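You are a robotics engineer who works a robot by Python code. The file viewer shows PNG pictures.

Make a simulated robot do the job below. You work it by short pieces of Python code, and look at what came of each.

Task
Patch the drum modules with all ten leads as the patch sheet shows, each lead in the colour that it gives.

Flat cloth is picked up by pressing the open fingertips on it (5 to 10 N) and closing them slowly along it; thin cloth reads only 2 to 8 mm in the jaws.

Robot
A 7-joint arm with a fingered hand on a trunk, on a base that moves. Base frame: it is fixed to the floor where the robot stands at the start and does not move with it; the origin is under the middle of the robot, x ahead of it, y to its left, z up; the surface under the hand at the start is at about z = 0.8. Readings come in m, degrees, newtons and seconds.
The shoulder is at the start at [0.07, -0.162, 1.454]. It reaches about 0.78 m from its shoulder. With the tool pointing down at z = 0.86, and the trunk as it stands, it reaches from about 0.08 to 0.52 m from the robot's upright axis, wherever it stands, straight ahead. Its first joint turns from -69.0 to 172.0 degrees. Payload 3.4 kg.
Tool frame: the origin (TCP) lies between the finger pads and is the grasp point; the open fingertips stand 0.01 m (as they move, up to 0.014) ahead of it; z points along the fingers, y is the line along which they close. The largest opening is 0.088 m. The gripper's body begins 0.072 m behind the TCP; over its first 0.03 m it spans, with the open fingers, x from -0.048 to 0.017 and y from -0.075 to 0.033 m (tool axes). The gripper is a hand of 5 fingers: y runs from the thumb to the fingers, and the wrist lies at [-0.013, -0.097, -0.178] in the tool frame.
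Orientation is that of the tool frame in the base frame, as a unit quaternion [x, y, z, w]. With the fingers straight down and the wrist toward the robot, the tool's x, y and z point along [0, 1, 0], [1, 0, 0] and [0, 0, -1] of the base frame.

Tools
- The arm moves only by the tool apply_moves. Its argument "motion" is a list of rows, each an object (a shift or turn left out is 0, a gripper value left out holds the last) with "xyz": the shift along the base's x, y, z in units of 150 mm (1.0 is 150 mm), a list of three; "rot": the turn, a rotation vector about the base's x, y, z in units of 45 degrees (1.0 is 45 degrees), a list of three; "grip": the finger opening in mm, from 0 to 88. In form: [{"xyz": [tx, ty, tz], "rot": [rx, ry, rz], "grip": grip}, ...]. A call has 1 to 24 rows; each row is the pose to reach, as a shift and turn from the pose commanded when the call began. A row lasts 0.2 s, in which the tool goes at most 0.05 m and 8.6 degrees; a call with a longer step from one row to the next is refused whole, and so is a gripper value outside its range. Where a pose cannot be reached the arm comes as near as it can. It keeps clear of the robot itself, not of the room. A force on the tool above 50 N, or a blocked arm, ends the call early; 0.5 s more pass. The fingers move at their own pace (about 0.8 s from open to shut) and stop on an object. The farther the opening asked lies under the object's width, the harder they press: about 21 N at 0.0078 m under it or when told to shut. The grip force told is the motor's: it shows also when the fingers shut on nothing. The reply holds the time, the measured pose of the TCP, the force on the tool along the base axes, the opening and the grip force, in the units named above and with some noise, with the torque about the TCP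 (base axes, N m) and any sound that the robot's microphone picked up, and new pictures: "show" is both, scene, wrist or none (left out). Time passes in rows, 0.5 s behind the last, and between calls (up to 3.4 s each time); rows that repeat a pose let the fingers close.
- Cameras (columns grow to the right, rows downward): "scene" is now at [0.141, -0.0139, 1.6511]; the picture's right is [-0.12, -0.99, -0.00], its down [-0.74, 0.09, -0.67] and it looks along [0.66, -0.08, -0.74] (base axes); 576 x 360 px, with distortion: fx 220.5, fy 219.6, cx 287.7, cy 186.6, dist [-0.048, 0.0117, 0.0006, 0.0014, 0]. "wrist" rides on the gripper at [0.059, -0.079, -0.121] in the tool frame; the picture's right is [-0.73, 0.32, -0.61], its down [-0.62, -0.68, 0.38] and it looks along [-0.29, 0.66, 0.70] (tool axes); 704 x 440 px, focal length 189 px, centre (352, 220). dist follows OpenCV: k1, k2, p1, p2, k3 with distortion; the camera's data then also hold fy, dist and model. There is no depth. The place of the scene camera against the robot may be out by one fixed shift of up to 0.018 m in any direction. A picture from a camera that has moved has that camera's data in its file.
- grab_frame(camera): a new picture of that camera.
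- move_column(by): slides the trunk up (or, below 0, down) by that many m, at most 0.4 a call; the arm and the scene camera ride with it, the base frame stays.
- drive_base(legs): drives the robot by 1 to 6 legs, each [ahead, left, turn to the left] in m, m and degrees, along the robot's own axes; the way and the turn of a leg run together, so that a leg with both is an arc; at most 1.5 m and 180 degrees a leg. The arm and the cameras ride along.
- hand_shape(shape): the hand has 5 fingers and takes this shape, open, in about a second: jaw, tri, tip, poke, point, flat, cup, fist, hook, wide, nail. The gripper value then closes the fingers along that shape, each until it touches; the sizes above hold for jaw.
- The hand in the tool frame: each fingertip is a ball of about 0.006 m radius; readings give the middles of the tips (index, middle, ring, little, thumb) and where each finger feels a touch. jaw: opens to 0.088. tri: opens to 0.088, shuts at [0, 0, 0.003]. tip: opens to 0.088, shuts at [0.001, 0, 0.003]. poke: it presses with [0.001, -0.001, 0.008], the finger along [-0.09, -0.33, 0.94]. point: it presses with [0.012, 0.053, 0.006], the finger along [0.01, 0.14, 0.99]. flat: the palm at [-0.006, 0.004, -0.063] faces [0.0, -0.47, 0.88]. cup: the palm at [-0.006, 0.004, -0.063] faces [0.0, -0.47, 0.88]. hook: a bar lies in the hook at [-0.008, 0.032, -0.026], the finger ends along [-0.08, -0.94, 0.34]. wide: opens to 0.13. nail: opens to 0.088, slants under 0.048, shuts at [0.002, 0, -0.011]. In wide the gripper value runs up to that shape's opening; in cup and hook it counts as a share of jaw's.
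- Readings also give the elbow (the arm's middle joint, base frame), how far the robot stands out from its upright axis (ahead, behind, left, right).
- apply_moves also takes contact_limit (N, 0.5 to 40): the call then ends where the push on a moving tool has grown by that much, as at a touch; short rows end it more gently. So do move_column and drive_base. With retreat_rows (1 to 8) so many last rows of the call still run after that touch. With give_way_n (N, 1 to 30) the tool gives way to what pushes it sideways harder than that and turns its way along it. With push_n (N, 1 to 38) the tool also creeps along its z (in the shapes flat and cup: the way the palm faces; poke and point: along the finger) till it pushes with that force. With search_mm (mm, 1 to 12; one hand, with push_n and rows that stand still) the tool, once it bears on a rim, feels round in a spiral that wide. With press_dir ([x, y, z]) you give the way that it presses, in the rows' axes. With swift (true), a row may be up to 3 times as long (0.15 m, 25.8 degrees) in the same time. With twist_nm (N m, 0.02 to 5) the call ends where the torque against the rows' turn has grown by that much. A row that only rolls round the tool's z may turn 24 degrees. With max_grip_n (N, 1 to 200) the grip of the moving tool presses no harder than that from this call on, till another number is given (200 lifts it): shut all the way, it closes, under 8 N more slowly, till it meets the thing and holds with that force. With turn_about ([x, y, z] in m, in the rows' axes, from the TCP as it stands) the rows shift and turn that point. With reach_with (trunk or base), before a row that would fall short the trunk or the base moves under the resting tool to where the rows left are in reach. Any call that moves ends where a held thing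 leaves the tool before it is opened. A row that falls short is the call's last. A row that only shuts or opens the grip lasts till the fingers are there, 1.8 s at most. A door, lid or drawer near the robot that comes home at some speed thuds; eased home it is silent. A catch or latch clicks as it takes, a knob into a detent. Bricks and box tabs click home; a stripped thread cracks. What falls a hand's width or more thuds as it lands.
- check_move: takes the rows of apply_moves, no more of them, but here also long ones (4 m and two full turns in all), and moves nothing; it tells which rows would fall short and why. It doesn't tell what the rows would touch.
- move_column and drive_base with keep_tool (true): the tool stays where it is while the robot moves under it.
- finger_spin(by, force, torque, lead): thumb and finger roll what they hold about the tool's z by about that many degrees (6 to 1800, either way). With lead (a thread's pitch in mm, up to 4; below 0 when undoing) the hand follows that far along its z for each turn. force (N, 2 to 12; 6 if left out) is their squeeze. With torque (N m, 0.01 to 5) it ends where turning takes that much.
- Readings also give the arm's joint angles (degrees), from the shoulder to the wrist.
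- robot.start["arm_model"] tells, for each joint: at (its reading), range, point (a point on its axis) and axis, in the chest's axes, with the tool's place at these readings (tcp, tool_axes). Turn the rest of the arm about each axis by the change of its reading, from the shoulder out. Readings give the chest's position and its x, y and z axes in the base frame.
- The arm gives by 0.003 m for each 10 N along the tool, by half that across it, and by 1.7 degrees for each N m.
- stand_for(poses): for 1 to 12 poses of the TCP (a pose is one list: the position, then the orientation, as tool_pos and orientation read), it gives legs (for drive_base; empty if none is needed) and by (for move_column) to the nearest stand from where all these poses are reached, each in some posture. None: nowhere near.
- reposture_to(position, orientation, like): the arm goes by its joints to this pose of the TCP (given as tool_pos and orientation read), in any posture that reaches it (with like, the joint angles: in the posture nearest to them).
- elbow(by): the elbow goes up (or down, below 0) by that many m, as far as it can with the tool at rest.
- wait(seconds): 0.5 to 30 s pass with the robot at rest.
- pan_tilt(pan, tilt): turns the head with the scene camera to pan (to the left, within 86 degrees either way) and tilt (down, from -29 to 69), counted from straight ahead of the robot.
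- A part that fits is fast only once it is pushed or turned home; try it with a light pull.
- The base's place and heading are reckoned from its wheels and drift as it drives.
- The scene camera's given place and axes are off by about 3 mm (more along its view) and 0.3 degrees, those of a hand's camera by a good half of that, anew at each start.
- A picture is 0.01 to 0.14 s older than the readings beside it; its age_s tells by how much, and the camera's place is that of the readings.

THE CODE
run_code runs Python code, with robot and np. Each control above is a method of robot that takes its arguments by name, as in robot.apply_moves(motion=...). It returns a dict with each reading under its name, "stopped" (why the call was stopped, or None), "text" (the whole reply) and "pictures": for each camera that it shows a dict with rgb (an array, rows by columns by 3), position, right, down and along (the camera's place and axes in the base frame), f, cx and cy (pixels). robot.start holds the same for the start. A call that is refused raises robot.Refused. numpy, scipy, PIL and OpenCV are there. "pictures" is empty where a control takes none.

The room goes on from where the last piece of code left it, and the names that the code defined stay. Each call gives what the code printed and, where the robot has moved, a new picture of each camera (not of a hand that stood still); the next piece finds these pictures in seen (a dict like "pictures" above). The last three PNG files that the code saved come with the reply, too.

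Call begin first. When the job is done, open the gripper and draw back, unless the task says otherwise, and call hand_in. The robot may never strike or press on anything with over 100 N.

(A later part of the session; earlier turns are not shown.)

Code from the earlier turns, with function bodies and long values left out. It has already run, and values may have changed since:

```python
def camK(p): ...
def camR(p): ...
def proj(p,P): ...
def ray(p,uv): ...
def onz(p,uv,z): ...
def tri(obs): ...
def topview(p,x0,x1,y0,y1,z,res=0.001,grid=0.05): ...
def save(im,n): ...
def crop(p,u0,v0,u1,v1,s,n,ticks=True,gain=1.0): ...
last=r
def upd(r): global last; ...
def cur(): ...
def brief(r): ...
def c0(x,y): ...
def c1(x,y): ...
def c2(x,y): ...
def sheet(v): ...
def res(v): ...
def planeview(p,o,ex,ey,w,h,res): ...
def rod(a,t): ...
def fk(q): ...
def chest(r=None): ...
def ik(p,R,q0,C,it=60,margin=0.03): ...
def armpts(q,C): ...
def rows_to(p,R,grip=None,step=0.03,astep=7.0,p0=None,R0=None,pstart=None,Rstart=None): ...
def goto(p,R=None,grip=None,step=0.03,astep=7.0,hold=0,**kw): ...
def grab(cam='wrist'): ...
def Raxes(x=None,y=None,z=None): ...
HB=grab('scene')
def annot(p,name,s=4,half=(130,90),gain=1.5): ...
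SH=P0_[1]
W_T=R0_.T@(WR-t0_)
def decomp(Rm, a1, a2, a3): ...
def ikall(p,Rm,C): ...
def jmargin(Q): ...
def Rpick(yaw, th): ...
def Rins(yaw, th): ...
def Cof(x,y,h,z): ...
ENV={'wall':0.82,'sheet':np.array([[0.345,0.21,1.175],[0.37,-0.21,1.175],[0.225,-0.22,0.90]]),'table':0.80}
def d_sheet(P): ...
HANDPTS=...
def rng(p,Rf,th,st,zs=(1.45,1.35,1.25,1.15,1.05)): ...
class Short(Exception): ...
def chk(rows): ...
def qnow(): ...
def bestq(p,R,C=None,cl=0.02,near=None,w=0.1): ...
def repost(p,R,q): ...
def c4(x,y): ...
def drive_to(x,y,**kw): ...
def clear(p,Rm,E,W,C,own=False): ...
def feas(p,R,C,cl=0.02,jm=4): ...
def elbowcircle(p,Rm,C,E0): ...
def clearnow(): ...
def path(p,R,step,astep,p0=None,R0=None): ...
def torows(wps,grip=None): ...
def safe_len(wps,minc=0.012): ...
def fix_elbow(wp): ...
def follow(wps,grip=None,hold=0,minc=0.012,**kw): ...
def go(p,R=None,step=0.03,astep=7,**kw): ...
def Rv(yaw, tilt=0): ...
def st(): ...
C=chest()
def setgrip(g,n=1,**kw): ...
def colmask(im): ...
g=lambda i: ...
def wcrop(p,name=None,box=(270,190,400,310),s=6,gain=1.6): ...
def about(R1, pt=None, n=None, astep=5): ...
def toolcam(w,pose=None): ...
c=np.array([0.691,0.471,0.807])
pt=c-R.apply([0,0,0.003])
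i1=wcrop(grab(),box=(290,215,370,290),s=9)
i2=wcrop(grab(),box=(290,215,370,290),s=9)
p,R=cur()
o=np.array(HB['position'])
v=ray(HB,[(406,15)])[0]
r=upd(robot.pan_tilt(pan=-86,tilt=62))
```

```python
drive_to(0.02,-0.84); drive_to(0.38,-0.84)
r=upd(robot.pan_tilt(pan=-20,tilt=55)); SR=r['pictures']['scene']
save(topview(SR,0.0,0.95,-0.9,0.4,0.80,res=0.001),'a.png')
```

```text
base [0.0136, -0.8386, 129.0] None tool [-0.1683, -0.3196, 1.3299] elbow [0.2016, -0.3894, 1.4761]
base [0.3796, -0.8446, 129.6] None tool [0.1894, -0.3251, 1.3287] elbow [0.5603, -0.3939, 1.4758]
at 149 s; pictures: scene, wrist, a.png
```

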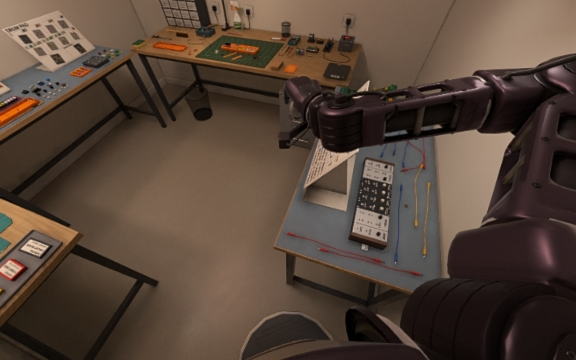

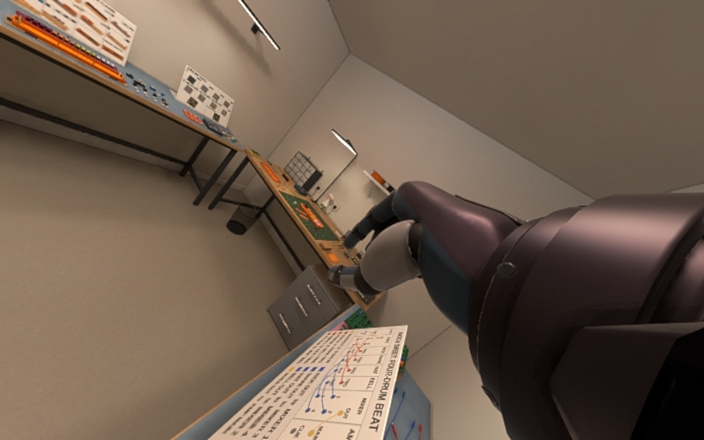

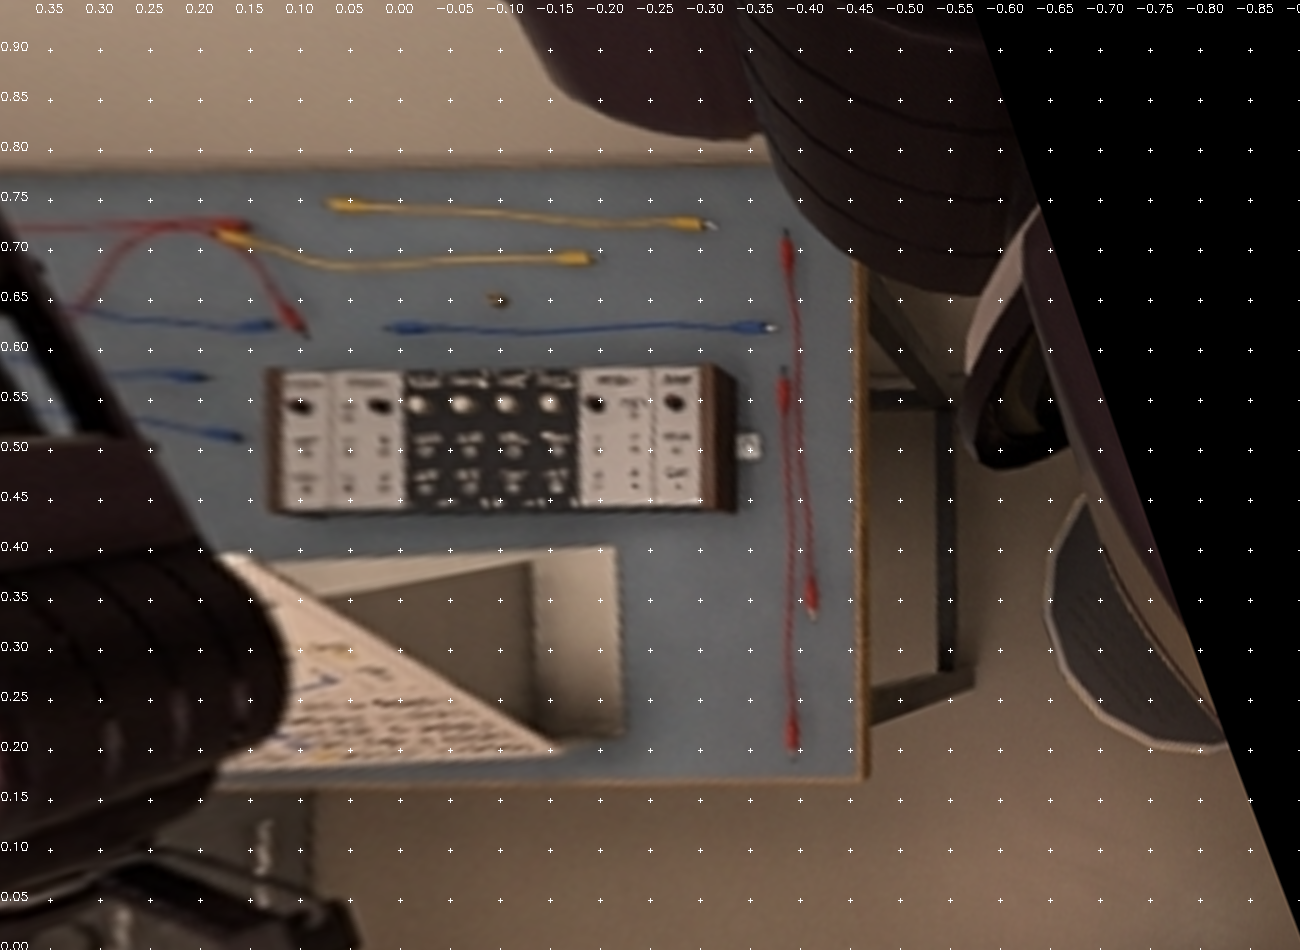

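```python
drive_to(0.42,-0.722)
r=upd(robot.pan_tilt(pan=5,tilt=69)); SR2=r['pictures']['scene']
save(np.clip(topview(SR2,0.0,0.8,-0.9,-0.2,0.2,res=0.001)*1.8,0,255).astype(np.uint8),'a.png')
print(chest())
```

```text
base [0.4208, -0.7207, 129.6] None tool [0.2254, -0.2056, 1.3301] elbow [0.5996, -0.2731, 1.4769]
(array([ 0.4213, -0.7192,  1.4435]), array([[-0.6394, -0.7689,  0.0011],
       [ 0.7689, -0.6394,  0.0016],
       [-0.0005,  0.0019,  1.    ]]))
at 153 s; pictures: scene, wrist, a.png
```

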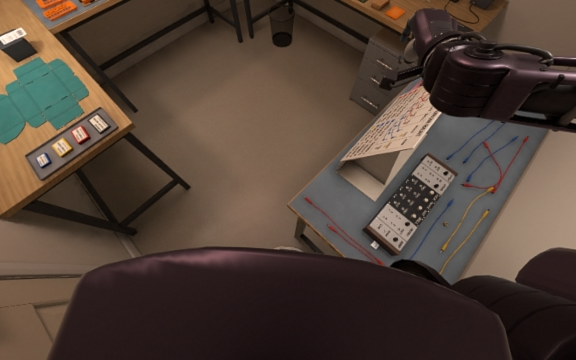

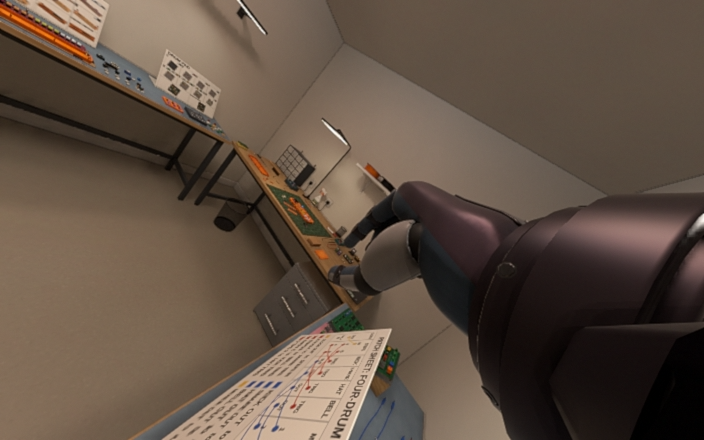

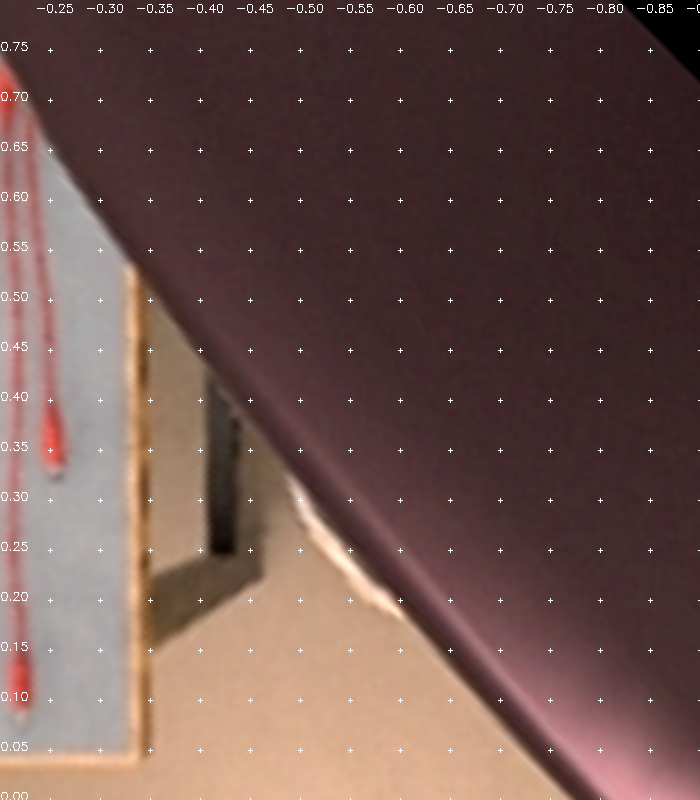

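```python
ENV['wall']=0.795; ENV['boxes']=[]
ENV['sheet']=np.array([[0.345,0.21,1.16],[0.37,-0.22,1.16],[0.215,-0.225,0.89]])
def d_sheet(P):
    a,b,c=ENV['sheet']; e1=a-b; w=np.linalg.norm(e1); e1=e1/w; e2=c-b; e2=e2-e1*(e2@e1); h=np.linalg.norm(e2); e2=e2/h
    d=P-b; u=np.clip(d@e1,0,w); v=np.clip(d@e2,0,h)
    d1=np.linalg.norm(d-u[...,None]*e1-v[...,None]*e2,axis=-1)
    lo=np.array([c[0]-0.01,c[1],0.7]); hi=np.array([c[0]+0.02,a[1],c[2]])
    d2=np.linalg.norm(P-np.clip(P,lo,hi),axis=-1)
    lo=np.array([0.25,-0.135,0.7]); hi=np.array([ENV.get('strut',0.385),0.135,1.12])
    d3=np.linalg.norm(P-np.clip(P,lo,hi),axis=-1)
    return np.minimum(np.minimum(d1,d2),d3)
setgrip(84)
upd(robot.elbow(by=-0.10)); st()
go([0.46,-0.10,1.27],Rv(110,25)); st()
go([0.53,-0.12,1.15],Rv(110,5),hold=3); st()
V=[grab()]
upd(robot.pan_tilt(pan=-40,tilt=62))
```

```text
t 159.5 p [0.2259, -0.2052, 1.33] F [-0.7, -0.3, 0.6] grip 0.079 0.2 J [64.2, 62.8, -65.1, 135.8, 14.5, -74.3, 74.3] elb [0.6036, -0.2787, 1.3797] chest z 1.4392 clr 0.131 
   elbow by 0.149 -> [0.6991, -0.3366, 1.5118]
   elbow by 0.066 -> [0.6597, -0.3406, 1.5855]
t 166.8 p [0.462, -0.1008, 1.2706] F [-0.1, 0.5, 0.4] grip 0.079 0.0 J [-10.6, 121.4, -28.5, 124.6, -5.7, -40.2, 133.7] elb [0.6744, -0.3523, 1.5823] chest z 1.4435 clr 0.061 
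t 168.5 p [0.5283, -0.1215, 1.151] F [-0.2, -0.6, 0.6] grip 0.079 0.1 J [-23.6, 114.9, -30.3, 111.5, -3.3, -23.1, 130.1] elb [0.673, -0.327, 1.5394] chest z 1.4429 clr 0.062
at 170 s; pictures: scene, wrist
```

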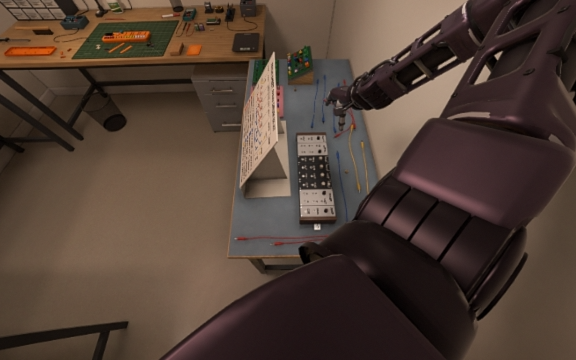

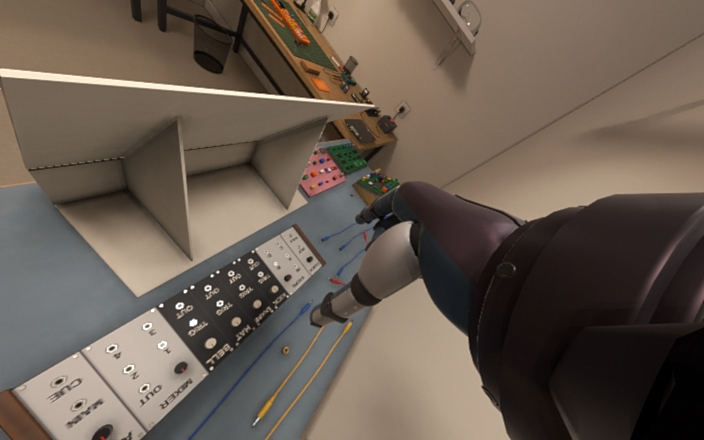

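```python
ENV['boxes']=[(np.array([0.58,-0.52,1.68]),np.array([0.85,1.0,1.8]))]
def pose_snap(cam='wrist'):
    r=upd(robot.wait(seconds=0.5)); w=grab(cam); w['tool']=cur(); w['J']=last['joint angles']; return w
upd(robot.move_column(by=-0.10)); st()
V=[]
for p,R in [([0.53,-0.12,1.02],Rv(110,5)),([0.56,-0.14,0.97],Rv(110,0)),([0.56,-0.22,0.96],Rv(90,0)),([0.58,-0.06,0.96],Rv(90,10)),([0.58,-0.02,0.97],Rv(115,15))]:
    try:
        go(p,R,hold=1); st(); V.append(pose_snap())
    except Short as e: print(p,e)
ims=[topview(w,0.42,0.62,-0.36,0.14,0.845,res=0.0006,grid=0.02) for w in V]
while len(ims)<6: ims.append(ims[0]*0)
save(np.vstack([np.hstack(ims[0:2]),np.hstack(ims[2:4]),np.hstack(ims[4:6])]),'a.png')
```

```text
t 171.8 p [0.5295, -0.122, 1.052] F [0.6, -0.7, 1.0] grip 0.079 0.0 J [-24.3, 116.0, -30.4, 111.7, -5.4, -23.1, 133.1] elb [0.6722, -0.3278, 1.4434] chest z 1.343 clr 0.063 
t 172.9 p [0.5285, -0.1196, 1.0211] F [-0.2, -0.1, 0.8] grip 0.079 0.0 J [-31.6, 110.5, -23.7, 108.1, -5.2, -24.4, 129.6] elb [0.6777, -0.3207, 1.4117] chest z 1.3431 clr 0.057 
t 174.5 p [0.5625, -0.1412, 0.9689] F [-0.1, 0.4, -0.2] grip 0.079 0.0 J [-39.0, 103.5, -20.2, 102.7, -5.9, -20.9, 124.9] elb [0.6934, -0.3271, 1.3739] chest z 1.3431 clr 0.042 
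t 176.9 p [0.5613, -0.2202, 0.9604] F [-0.3, 0.1, 0.3] grip 0.0791 0.1 J [-38.9, 101.1, -24.6, 122.1, 0.3, -50.4, 134.2] elb [0.7, -0.3299, 1.3654] chest z 1.3461 clr 0.035 
   elbow by 0.019 -> [0.6718, -0.3105, 1.3781]
t 181.3 p [0.5787, -0.0621, 0.9601] F [0.4, -0.1, 0.1] grip 0.0791 0.1 J [-14.5, 75.6, -15.1, 89.7, 18.0, -37.4, 82.8] elb [0.7219, -0.3721, 1.2526] chest z 1.3417 clr 0.013 
   elbow by 0.087 -> [0.6914, -0.3234, 1.3195]
t 187.8 p [0.5804, -0.0219, 0.9705] F [0.3, -0.4, -0.4] grip 0.0791 0.0 J [14.0, 79.6, -50.9, 69.5, -29.3, 0.5, 121.8] elb [0.7093, -0.342, 1.2791] chest z 1.3471 clr 0.026
at 188 s; pictures: scene, wrist, a.png
```

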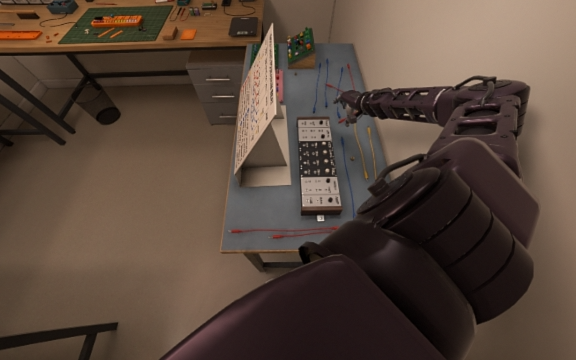

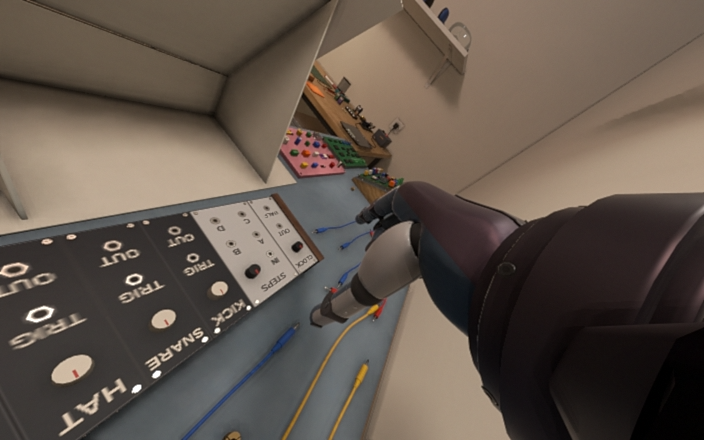

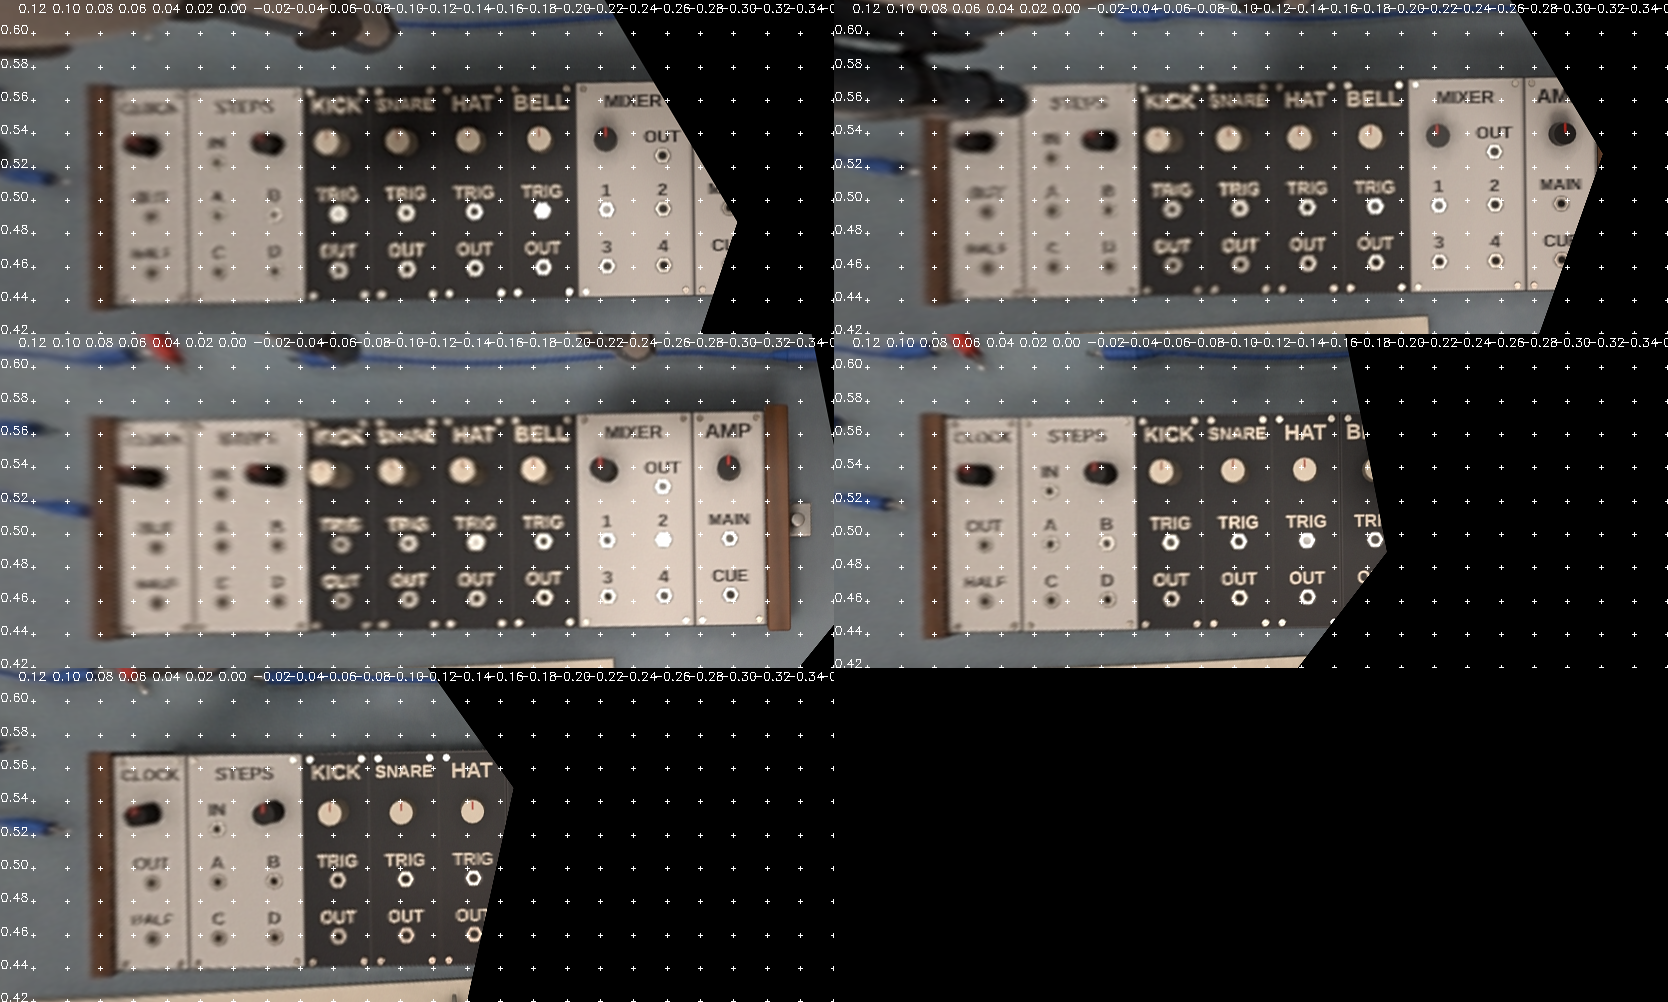

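```python
V0=V
go([0.60,-0.10,1.0],Rv(110,10),minc=0.0); st()
h=np.radians(last['robot x, y, heading'][2]); d=np.array([-0.035,0.0])
r=upd(robot.drive_base(legs=[[float(d@[np.cos(h),np.sin(h)]),float(d@[-np.sin(h),np.cos(h)]),0],[0,0,12]],keep_tool=True)); print(r['robot x, y, heading']); st()
upd(robot.elbow(by=-0.12)); st()
upd(robot.pan_tilt(pan=-52,tilt=62))
C=chest(); print(C[0]+C[1]@SH)
```

```text
elbow by 0.049 -> [0.7124, -0.3396, 1.3199]
   elbow by 0.037 -> [0.7013, -0.331, 1.3302]
   elbow by 0.043 -> [0.7248, -0.3535, 1.3401]
Traceback (most recent call last):
  File "code40", line 3, in <module>
    go([0.60,-0.10,1.0],Rv(110,10),minc=0.0); st()
    ~~^^^^^^^^^^^^^^^^^^^^^^^^^^^^^^^^^^^^^^
Short: no room: -0.018 at [ 0.6 -0.1  1. ]
at 193 s; pictures: scene, wrist
```

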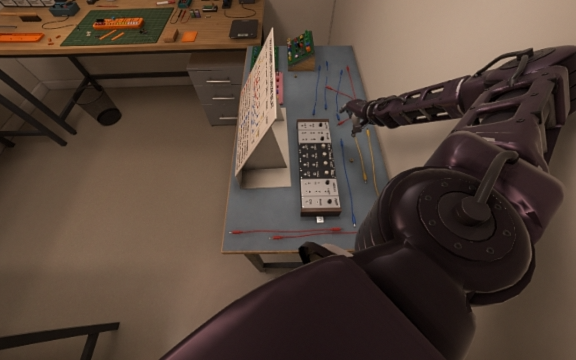

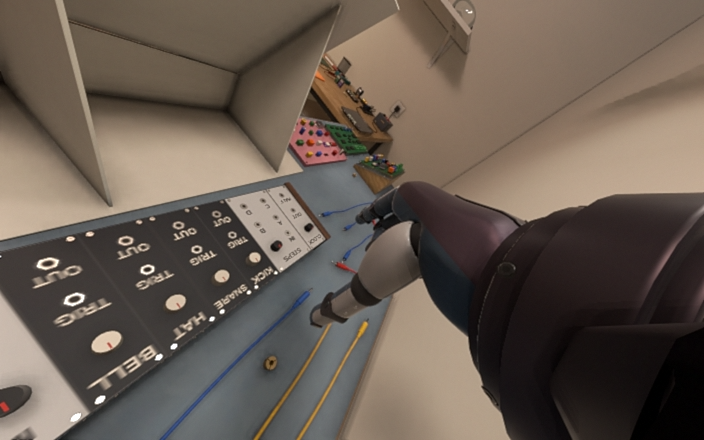

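```python
st()
def shift_base(dx,dy,turn=0,keep=True):
    h=np.radians(last['robot x, y, heading'][2]); d=np.array([dx,dy])
    r=upd(robot.drive_base(legs=[[float(d@[np.cos(h),np.sin(h)]),float(d@[-np.sin(h),np.cos(h)]),turn]],keep_tool=keep)); print('base',r['robot x, y, heading'],r['stopped']); st()
shift_base(-0.05,0.0)
shift_base(0,0,12)
upd(robot.elbow(by=-0.12)); st()
upd(robot.pan_tilt(pan=-52,tilt=62))
C=chest(); print(C[0]+C[1]@SH)
```

```text
t 193.4 p [0.5932, -0.0738, 0.9909] F [0.1, -0.1, 0.3] grip 0.0791 0.1 J [85.2, 90.0, -133.7, 86.2, -28.1, -11.2, 131.0] elb [0.7248, -0.3535, 1.3401] chest z 1.3603 clr 0.010 
base [0.3766, -0.7224, 129.6] None
t 195.2 p [0.5947, -0.0722, 0.9891] F [-0.3, -0.1, 0.6] grip 0.0791 0.1 J [91.1, 92.7, -140.8, 80.5, -71.8, -7.2, 173.2] elb [0.6922, -0.3664, 1.3393] chest z 1.3615 clr 0.043 
base [0.3815, -0.7229, 133.9] None
t 197.7 p [0.5957, -0.0734, 0.9904] F [-0.1, 0.0, -0.3] grip 0.0791 0.0 J [104.0, 102.5, -147.4, 80.5, -78.7, -1.9, 173.5] elb [0.6968, -0.3775, 1.3261] chest z 1.3607 clr 0.038 
t 198.2 p [0.5954, -0.0733, 0.9905] F [-0.1, -0.1, 0.8] grip 0.0791 0.0 J [104.1, 102.4, -147.4, 80.5, -78.7, -1.9, 173.5] elb [0.6968, -0.3775, 1.3261] chest z 1.3607 clr 0.038 
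[ 0.4482 -0.5586  1.3606]
at 199 s; pictures: scene, wrist
```

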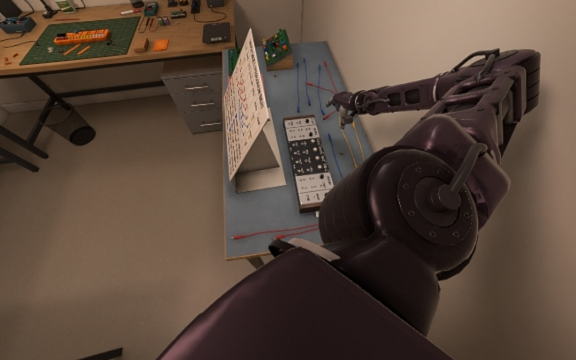

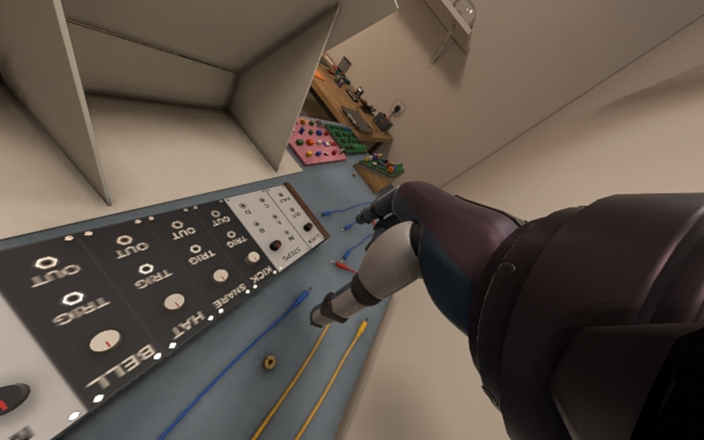

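```python
lib6=r'''
def jpath(q0,q1,C=None,n=25):
    C=C or chest(); out=[]; zs=[]; ps=[]
    for f in np.linspace(0,1,n):
        q=q0+(q1-q0)*f; t,Rt,pts,axs=fk(q); p=C[0]+C[1]@t; Rm=C[1]@Rt
        E=C[0]+C[1]@pts[3]; W=C[0]+C[1]@pts[5]
        c=clear(p,Rm,E[None],W,C,own=True)[0]; c=min(c,d_sheet(p[None])[0]-0.05,ENV['wall']-p[0]-0.05)
        H=p+HANDPTS[:,:3]@Rm.T
        out.append(c); zs.append(min(p[2]-0.01,(H[:,2]-HANDPTS[:,3]).min())); ps.append(p)
    return min(out),min(zs),np.array(ps)
'''
exec(lib6); open('lib6.py','w').write(lib6)
p,R=cur(); C=chest(); q0=qnow()
Q,E=feas(p,R,C)
for q,e in zip(Q,E):
    if e[2]<1.30 and jmargin(q)>8:
        c,z,ps=jpath(q0,q); print(np.round(np.degrees(q)),np.round(e,2),'clr %.3f zmin %.3f dev %.3f'%(c,z,np.linalg.norm(ps-p,axis=1).max()))
```

```text
[ 157.  138. -134.   80. -118.   47.  156.] [ 0.65 -0.45  1.15] clr 0.022 zmin 0.981 dev 0.037
[ 152.  134. -138.   80. -113.   41.  160.] [ 0.67 -0.45  1.17] clr 0.022 zmin 0.981 dev 0.029
[ 154.  136. -136.   80. -115.   44.  158.] [ 0.66 -0.45  1.16] clr 0.022 zmin 0.981 dev 0.033
[ 157.  138. -134.   80.   62.  -47.  -24.] [ 0.65 -0.45  1.15] clr 0.022 zmin 0.980 dev 0.147
[ 152.  134. -138.   80.   67.  -41.  -20.] [ 0.67 -0.45  1.17] clr 0.022 zmin 0.980 dev 0.125
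[ 154.  136. -136.   80.   65.  -44.  -22.] [ 0.66 -0.45  1.16] clr 0.022 zmin 0.980 dev 0.136
[ -23.   42.   46.   80. -118.   47.  156.] [ 0.65 -0.45  1.15] clr -0.050 zmin 0.981 dev 0.326
[ -20.   40.   48.   80. -120.   50.  154.] [ 0.64 -0.45  1.14] clr -0.050 zmin 0.981 dev 0.340
[ -17.   38.   50.   80. -122.   53.  152.] [ 0.63 -0.45  1.13] clr -0.050 zmin 0.981 dev 0.354
[ -14.   36.   52.   80. -124.   56.  149.] [ 0.62 -0.45  1.13] clr -0.050 zmin 0.981 dev 0.368
[ -11.   34.   55.   80. -127.   59.  147.] [ 0.61 -0.45  1.12] clr -0.050 zmin 0.981 dev 0.382
[  -8.   33.   57.   80. -129.   62.  145.] [ 0.6  -0.44  1.11] clr -0.050 zmin 0.981 dev 0.396
[  -5.   31.   60.   80. -131.   64.  142.] [ 0.58 -0.44  1.11] clr -0.049 zmin 0.981 dev 0.410
[  -2.   30.   62.   80. -134.   67.  139.] [ 0.57 -0.44  1.1 ] clr -0.049 zmin 0.981 dev 0.424
[   1.   28.   65.   80. -137.   69.  137.] [ 0.56 -0.43  1.1 ] clr -0.049 zmin 0.981 dev 0.438
[   4.   27.   67.   80. -139.   72.  134.] [ 0.55 -0.42  1.1 ] clr -0.038 zmin 0.981 dev 0.452
[ -31.   48.   40.   80. -111.   38.  162.] [ 0.68 -0.45  1.19] clr -0.050 zmin 0.981 dev 0.281
[ -28.   46.   42.   80. -113.   41.  160.] [ 0.67 -0.45  1.17] clr -0.050 zmin 0.981 dev 0.296
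[ -26.   44.   44.   80. -115.   44.  158.] [ 0.66 -0.45  1.16] clr -0.050 zmin 0.981 dev 0.311
[-23.  42.  46.  80.  62. -47. -24.] [ 0.65 -0.45  1.15] clr -0.050 zmin 0.980 dev 0.335
[-20.  40.  48.  80.  60. -50. -26.] [ 0.64 -0.45  1.14] clr -0.050 zmin 0.980 dev 0.352
[-17.  38.  50.  80.  58. -53. -28.] [ 0.63 -0.45  1.13] clr -0.050 zmin 0.980 dev 0.369
[-14.  36.  52.  80.  56. -56. -31.] [ 0.62 -0.45  1.13] clr -0.042 zmin 0.980 dev 0.387
[-11.  34.  55.  80.  53. -59. -33.] [ 0.61 -0.45  1.12] clr -0.039 zmin 0.980 dev 0.404
[ -8.  33.  57.  80.  51. -62. -35.] [ 0.6  -0.44  1.11] clr -0.029 zmin 0.980 dev 0.421
[ -5.  31.  60.  80.  49. -64. -38.] [ 0.58 -0.44  1.11] clr -0.014 zmin 0.980 dev 0.438
[ -2.  30.  62.  80.  46. -67. -41.] [ 0.57 -0.44  1.1 ] clr 0.000 zmin 0.980 dev 0.455
[  1.  28.  65.  80.  43. -69. -43.] [ 0.56 -0.43  1.1 ] clr 0.012 zmin 0.980 dev 0.471
[  4.  27.  67.  80.  41. -72. -46.] [ 0.55 -0.42  1.1 ] clr 0.026 zmin 0.980 dev 0.488
[-56.  68.  29.  80.  83. -11.  -1.] [ 0.71 -0.41  1.28] clr 0.019 zmin 0.963 dev 0.152
[-53.  66.  29.  80.  81. -14.  -3.] [ 0.71 -0.41  1.27] clr 0.007 zmin 0.964 dev 0.168
[-49.  63.  30.  80.  80. -18.  -5.] [ 0.71 -0.42  1.26] clr -0.005 zmin 0.965 dev 0.184
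[-46.  61.  31.  80.  78. -21.  -7.] [ 0.7  -0.43  1.25] clr -0.016 zmin 0.967 dev 0.200
[-43.  58.  33.  80.  76. -25.  -9.] [ 0.7  -0.43  1.23] clr -0.028 zmin 0.969 dev 0.217
[-40.  56.  34.  80.  74. -28. -11.] [ 0.7  -0.44  1.22] clr -0.038 zmin 0.971 dev 0.234
[-37.  53.  36.  80.  72. -31. -13.] [ 0.69 -0.44  1.21] clr -0.049 zmin 0.973 dev 0.251
[-34.  51.  38.  80.  71. -35. -15.] [ 0.69 -0.45  1.2 ] clr -0.050 zmin 0.976 dev 0.267
[-31.  48.  40.  80.  69. -38. -18.] [ 0.68 -0.45  1.19] clr -0.050 zmin 0.977 dev 0.284
[-28.  46.  42.  80.  67. -41. -20.] [ 0.67 -0.45  1.17] clr -0.050 zmin 0.979 dev 0.301
[-26.  44.  44.  80.  65. -44. -22.] [ 0.66 -0.45  1.16] clr -0.050 zmin 0.980 dev 0.318
at 199 s; pictures: none, as the robot has not moved
```

```python
lib7=r'''
import heapq
def jdev(q0,q1,n=5):
    t0=fk(q0)[0]; t1=fk(q1)[0]
    return max(np.linalg.norm(fk(q0+(q1-q0)*f)[0]-(t0+(t1-t0)*f)) for f in np.linspace(0,1,n+2)[1:-1])
def posture_chain(goal,maxdev=0.05,cl=0.015):
    p,R=cur(); C=chest(); Q,E=feas(p,R,C,cl=cl,jm=2); N=np.vstack([qnow(),Q]); EE=np.vstack([last['elbow'],E])
    gi=1+np.argmax([goal(q,e) for q,e in zip(Q,E)])
    h=[(0,0,[0])]; done=set()
    while h:
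        c,i,pa=heapq.heappop(h)
        if i in done: continue
        done.add(i)
        if i==gi: return N[pa]
        for j in np.where(np.linalg.norm(EE-EE[i],axis=1)<0.09)[0]:
            if j in done: continue
            d=jdev(N[i],N[j],3)
            if d<maxdev: heapq.heappush(h,(c+0.01+d+d*d*20,j,pa+[j]))
    return None
'''
exec(lib7); open('lib7.py','w').write(lib7)
goal=lambda q,e: -np.abs(np.degrees(q)-np.array([-23,42,46,80,62,-47,-24])).sum()
for md in (0.05,0.08,0.12):
    ch=posture_chain(goal,md)
    if ch is not None: break
for a,b in zip(ch[:-1],ch[1:]):
    c,z,ps=jpath(a,b); print(np.round(np.degrees(b)),'clr %.3f zmin %.3f dev %.3f'%(c,z,np.linalg.norm(ps-p,axis=1).max()))
```

```text
Traceback (most recent call last):
  File "code43", line 27, in <module>
    for a,b in zip(ch[:-1],ch[1:]):
                   ~~^^^^^
TypeError: 'NoneType' object is not subscriptable
at 199 s; pictures: none, as the robot has not moved
```

```python
Q,E,W=ikall(p,R.as_matrix(),C); c=clear(p,R.as_matrix(),E,W,C); co=clear(p,R.as_matrix(),E,W,C,own=True)
for q,e,a,b in sorted(zip(Q.tolist(),E.tolist(),c,co),key=lambda t:-t[1][2]):
    if e[0]>0.6 and e[2]>1.2 and abs(q[6])<1.9:
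        cc,z,ps=jpath(q0,np.array(q)); print(np.round(np.degrees(q)),np.round(e,3),'%.3f %.3f | path clr %.3f dev %.3f'%(a,b,cc,np.linalg.norm(ps-p,axis=1).max()), np.round(ps[12]-p,2))
```

```text
[-58. 108. -29.  80. 111.  37.  23.] [ 0.605 -0.292  1.383] 0.093 0.093 | path clr 0.031 dev 0.101 [ 0.07 -0.06  0.03]
[-53. 105. -29.  80. 109.  33.  21.] [ 0.617 -0.299  1.382] 0.093 0.093 | path clr 0.032 dev 0.087 [ 0.05 -0.05  0.03]
[-47. 103. -31.  80. 107.  30.  19.] [ 0.629 -0.307  1.38 ] 0.093 0.093 | path clr 0.033 dev 0.073 [ 0.04 -0.05  0.02]
[-39. 100. -35.  80. 105.  27.  17.] [ 0.64  -0.315  1.376] 0.093 0.093 | path clr 0.034 dev 0.060 [ 0.03 -0.04  0.02]
[141.  80. 145.  80. 105.  27.  17.] [ 0.64  -0.315  1.376] 0.093 0.093 | path clr -0.291 dev 0.930 [ 0.28 -0.42  0.78]
[-27.  98. -43.  80. 103.  23.  15.] [ 0.65  -0.323  1.372] 0.085 0.085 | path clr 0.035 dev 0.048 [ 0.02 -0.03  0.01]
[153.  82. 137.  80. 103.  23.  15.] [ 0.65  -0.323  1.372] 0.085 0.085 | path clr -0.294 dev 0.929 [ 0.29 -0.42  0.77]
[ -8.  96. -57.  80. 101.  20.  13.] [ 0.66  -0.332  1.367] 0.075 0.075 | path clr 0.036 dev 0.036 [ 0.01 -0.03  0.01]
[ 21.  95. -82.  80. 100.  17.  11.] [ 0.669 -0.341  1.36 ] 0.066 0.066 | path clr 0.037 dev 0.028 [ 0.01 -0.02  0.  ]
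[  54.   95. -111.   80.   98.   13.    9.] [ 0.677 -0.349  1.353] 0.058 0.058 | path clr 0.037 dev 0.024 [ 0.   -0.02 -0.  ]
[  78.   97. -131.   80.   97.   10.    7.] [ 0.684 -0.358  1.345] 0.051 0.051 | path clr 0.037 dev 0.021 [-0.   -0.02 -0.01]
[  93.   99. -141.   80.   96.    6.    4.] [ 0.691 -0.367  1.336] 0.044 0.044 | path clr 0.037 dev 0.016 [-0.   -0.01 -0.01]
[-65.  73.  29.  80.  84.  -4.   5.] [ 0.704 -0.392  1.306] 0.031 0.031 | path clr 0.031 dev 0.123 [-0.11  0.04  0.03]
[-60.  71.  28.  80.  84.  -8.   1.] [ 0.706 -0.4    1.295] 0.029 0.029 | path clr 0.029 dev 0.137 [-0.12  0.05  0.03]
[-56.  68.  29.  80.  83. -11.  -1.] [ 0.708 -0.407  1.283] 0.027 0.027 | path clr 0.019 dev 0.152 [-0.13  0.06  0.04]
[-53.  66.  29.  80.  81. -14.  -3.] [ 0.708 -0.414  1.271] 0.027 0.027 | path clr 0.007 dev 0.168 [-0.15  0.07  0.04]
[-49.  63.  30.  80.  80. -18.  -5.] [ 0.707 -0.421  1.259] 0.028 0.028 | path clr -0.005 dev 0.184 [-0.16  0.08  0.05]
[-46.  61.  31.  80.  78. -21.  -7.] [ 0.705 -0.427  1.246] 0.030 0.030 | path clr -0.016 dev 0.200 [-0.17  0.08  0.06]
[-43.  58.  33.  80.  76. -25.  -9.] [ 0.702 -0.433  1.234] 0.033 0.033 | path clr -0.028 dev 0.217 [-0.18  0.09  0.07]
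[ 140.  124. -146.   80.   74.  -28.  -11.] [ 0.697 -0.438  1.221] 0.038 0.038 | path clr 0.023 dev 0.082 [0.05 0.04 0.04]
[-40.  56.  34.  80.  74. -28. -11.] [ 0.697 -0.438  1.221] 0.038 0.038 | path clr -0.038 dev 0.234 [-0.19  0.1   0.08]
[ 143.  127. -144.   80.   72.  -31.  -13.] [ 0.692 -0.442  1.209] 0.043 0.043 | path clr 0.023 dev 0.093 [0.06 0.05 0.05]
[-37.  53.  36.  80.  72. -31. -13.] [ 0.692 -0.442  1.209] 0.043 0.043 | path clr -0.049 dev 0.251 [-0.21  0.11  0.09]
at 199 s; pictures: none, as the robot has not moved
```

```python
r=repost(p,R,np.radians([-39,100,-35,80,105,27,17])); st()
r=upd(robot.move_column(by=0.08,keep_tool=True)); st()
go([0.58,-0.10,0.95],Rv(110,5),minc=0.0); st()
```

```text
t 203.8 p [0.5954, -0.0723, 1.0154] F [0.4, 2.3, 0.0] grip 0.0791 0.0 J [-3.1, 100.3, -62.6, 80.8, 81.4, 21.1, 33.5] elb [0.6588, -0.3323, 1.3857] chest z 1.3587 clr 0.076 
t 205.7 p [0.5952, -0.0731, 0.9899] F [0.6, -0.3, 1.0] grip 0.0791 0.1 J [-18.7, 76.1, -33.0, 63.8, 72.6, 11.8, 24.1] elb [0.6641, -0.3596, 1.3508] chest z 1.4421 clr 0.071 
t 206.4 p [0.5814, -0.0999, 0.9486] F [-0.3, -0.4, -0.2] grip 0.0791 0.1 J [-19.5, 67.6, -22.9, 63.7, 74.2, -0.1, 12.4] elb [0.6603, -0.3778, 1.3134] chest z 1.4424 clr 0.075
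at 206 s; pictures: scene, wrist
```

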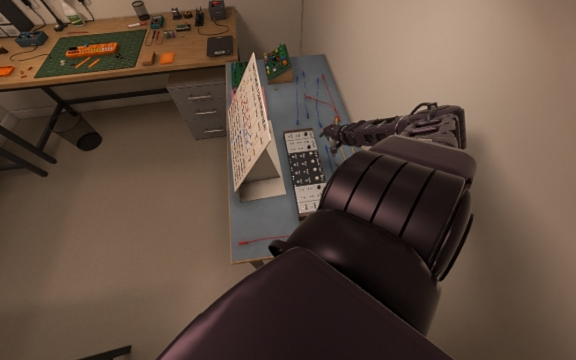

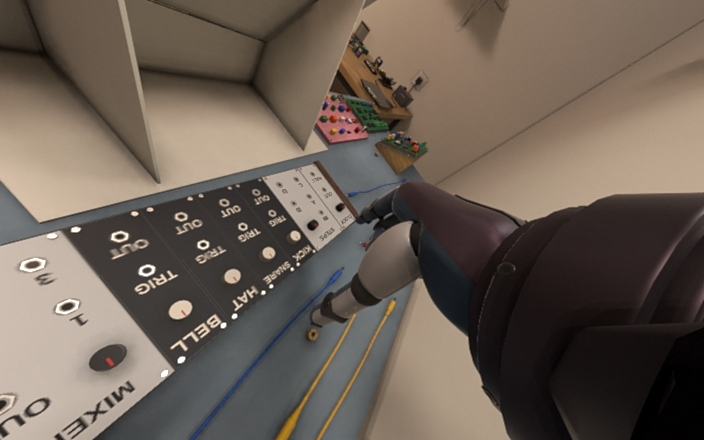

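```python
lib8=r'''
ZTOP=1.445
def trunk_for(p,R,d=0.52):
    C=chest(); S=C[0]+C[1]@SH; W=np.array(p)+R.apply(W_T); h=np.hypot(*(W-S)[:2])
    return float(np.clip(W[2]+np.sqrt(max(d*d-h*h,0.01)),1.03,ZTOP))
def dist_sw(p,R,z=None):
    C=chest(); S=C[0]+C[1]@SH
    if z is not None: S=np.r_[S[:2],z]
    return np.linalg.norm(np.array(p)+R.apply(W_T)-S)
def set_trunk(z):
    dz=z-last['chest position'][2]; dz=min(dz,last['trunk travel left (down, up)'][1])
    if abs(dz)>0.01:
        r=upd(robot.move_column(by=float(np.clip(dz,-0.4,0.4)),keep_tool=True))
        if r['stopped']: print('column',r['stopped'])
def go2(p,R=None,step=0.03,astep=7,hold=0,d=0.52,**kw):
    if R is None: R=cur()[1]
    p=np.array(p,float)
    if dist_sw(p,R,trunk_for(p,R,d))>0.568: raise Short('out of reach %.3f'%dist_sw(p,R,trunk_for(p,R,d)))
    wps=path(p,R,step,astep); r=last; tries=0
    while wps:
        z=last['chest position'][2]
        bad=lambda w,z:dist_sw(*w,z)>max(d+0.03,dist_sw(*w,trunk_for(*w,d))+0.004) or (dist_sw(*w,z)<d-0.05 and z<trunk_for(*w,d)-0.03)
        n=next((i for i,w in enumerate(wps) if bad(w,z)),len(wps))
        if n==0 and tries==0:
            zc=trunk_for(*wps[0],d); best=zc
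            for w in wps[1:]:
                zz=trunk_for(*w,d)
                if bad(wps[0],zz) or dist_sw(*cur(),zz)>0.562: break
                best=zz
            if dist_sw(*cur(),best)>0.562: best=z
            set_trunk(best); tries=1; continue
        n=max(n,1); tries=0
        r=follow(wps[:n],hold=hold if n==len(wps) else 0,**kw)
        if r['stopped']: return r
        wps=wps[n:]
    return r
'''
exec(lib8); open('lib8.py','w').write(lib8)
V=[]
for p,R in [([0.58,-0.10,0.95],Rv(110,5)),([0.57,-0.03,0.95],Rv(100,15)),([0.52,0.0,0.92],Rins(80,50)),([0.52,-0.10,0.91],Rins(90,50)),([0.52,-0.2,0.91],Rins(110,45)),([0.56,-0.22,0.95],Rv(120,0)),([0.55,-0.22,0.96],Rv(80,0))]:
    try:
        go2(p,R,hold=1); st(); V.append(pose_snap())
    except Short as e: print(p,e); break
```

```text
t 207.5 p [0.581, -0.0982, 0.9518] F [-0.6, 0.3, 0.5] grip 0.0791 0.1 J [-20.9, 67.1, -19.4, 64.6, 72.6, -2.6, 12.4] elb [0.6641, -0.3774, 1.3127] chest z 1.4424 clr 0.071 
t 209.3 p [0.5683, -0.0323, 0.9502] F [-0.3, 0.1, -0.2] grip 0.0791 0.1 J [-5.1, 53.8, -10.3, 48.6, 61.3, -3.7, 8.6] elb [0.6141, -0.3822, 1.2517] chest z 1.4424 clr 0.115 
t 215.8 p [0.5196, -0.0014, 0.9188] F [-0.4, -0.5, -0.3] grip 0.0791 0.0 J [-3.4, 70.9, -30.4, 62.1, 28.4, 13.1, -12.0] elb [0.6412, -0.3484, 1.2063] chest z 1.3203 clr 0.086 
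t 220.7 p [0.5194, -0.0993, 0.9106] F [0.0, -0.5, 0.1] grip 0.0791 0.1 J [-18.9, 60.3, -21.2, 62.9, 27.2, 23.7, -27.0] elb [0.6566, -0.3981, 1.2326] chest z 1.3966 clr 0.078 
t 222.6 p [0.5198, -0.1976, 0.9081] F [-0.5, -0.1, 0.4] grip 0.0791 0.1 J [-33.0, 67.1, -24.1, 72.0, 22.7, 36.5, -28.6] elb [0.6827, -0.3995, 1.2738] chest z 1.3966 clr 0.052 
t 228.9 p [0.5607, -0.2206, 0.9513] F [-0.9, -0.4, -0.2] grip 0.0791 0.0 J [-45.9, 45.6, 18.1, 90.3, 55.0, -21.3, -0.7] elb [0.701, -0.4971, 1.2819] chest z 1.4463 clr 0.034 
t 231.2 p [0.5491, -0.2198, 0.9602] F [0.2, -0.9, 0.4] grip 0.0791 0.1 J [-27.8, 16.6, 34.8, 102.6, 10.1, -54.8, 31.7] elb [0.5979, -0.5709, 1.1755] chest z 1.4454 clr 0.115
at 232 s; pictures: scene, wrist
```

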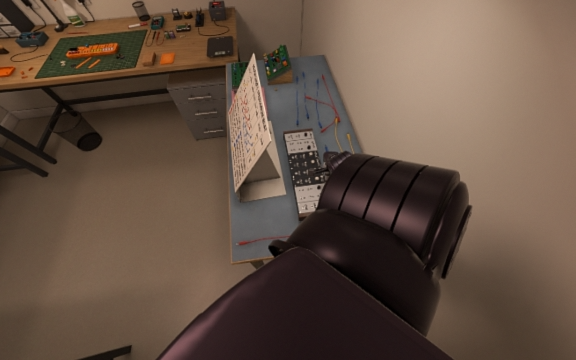

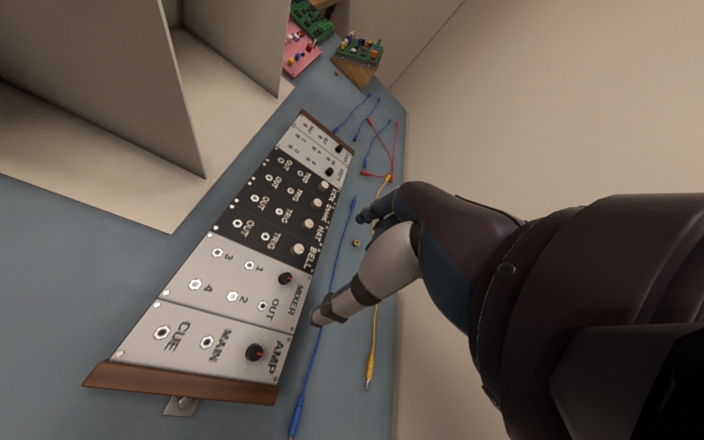

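```python
ims=[topview(w,0.42,0.60,-0.36,0.14,0.845,res=0.0006,grid=0.02) for w in V]
ims.append(ims[0]*0)
save(np.vstack([np.hstack(ims[i:i+2]) for i in (0,2,4,6)]),'a.png')
```

```text
at 232 s; pictures: a.png
```

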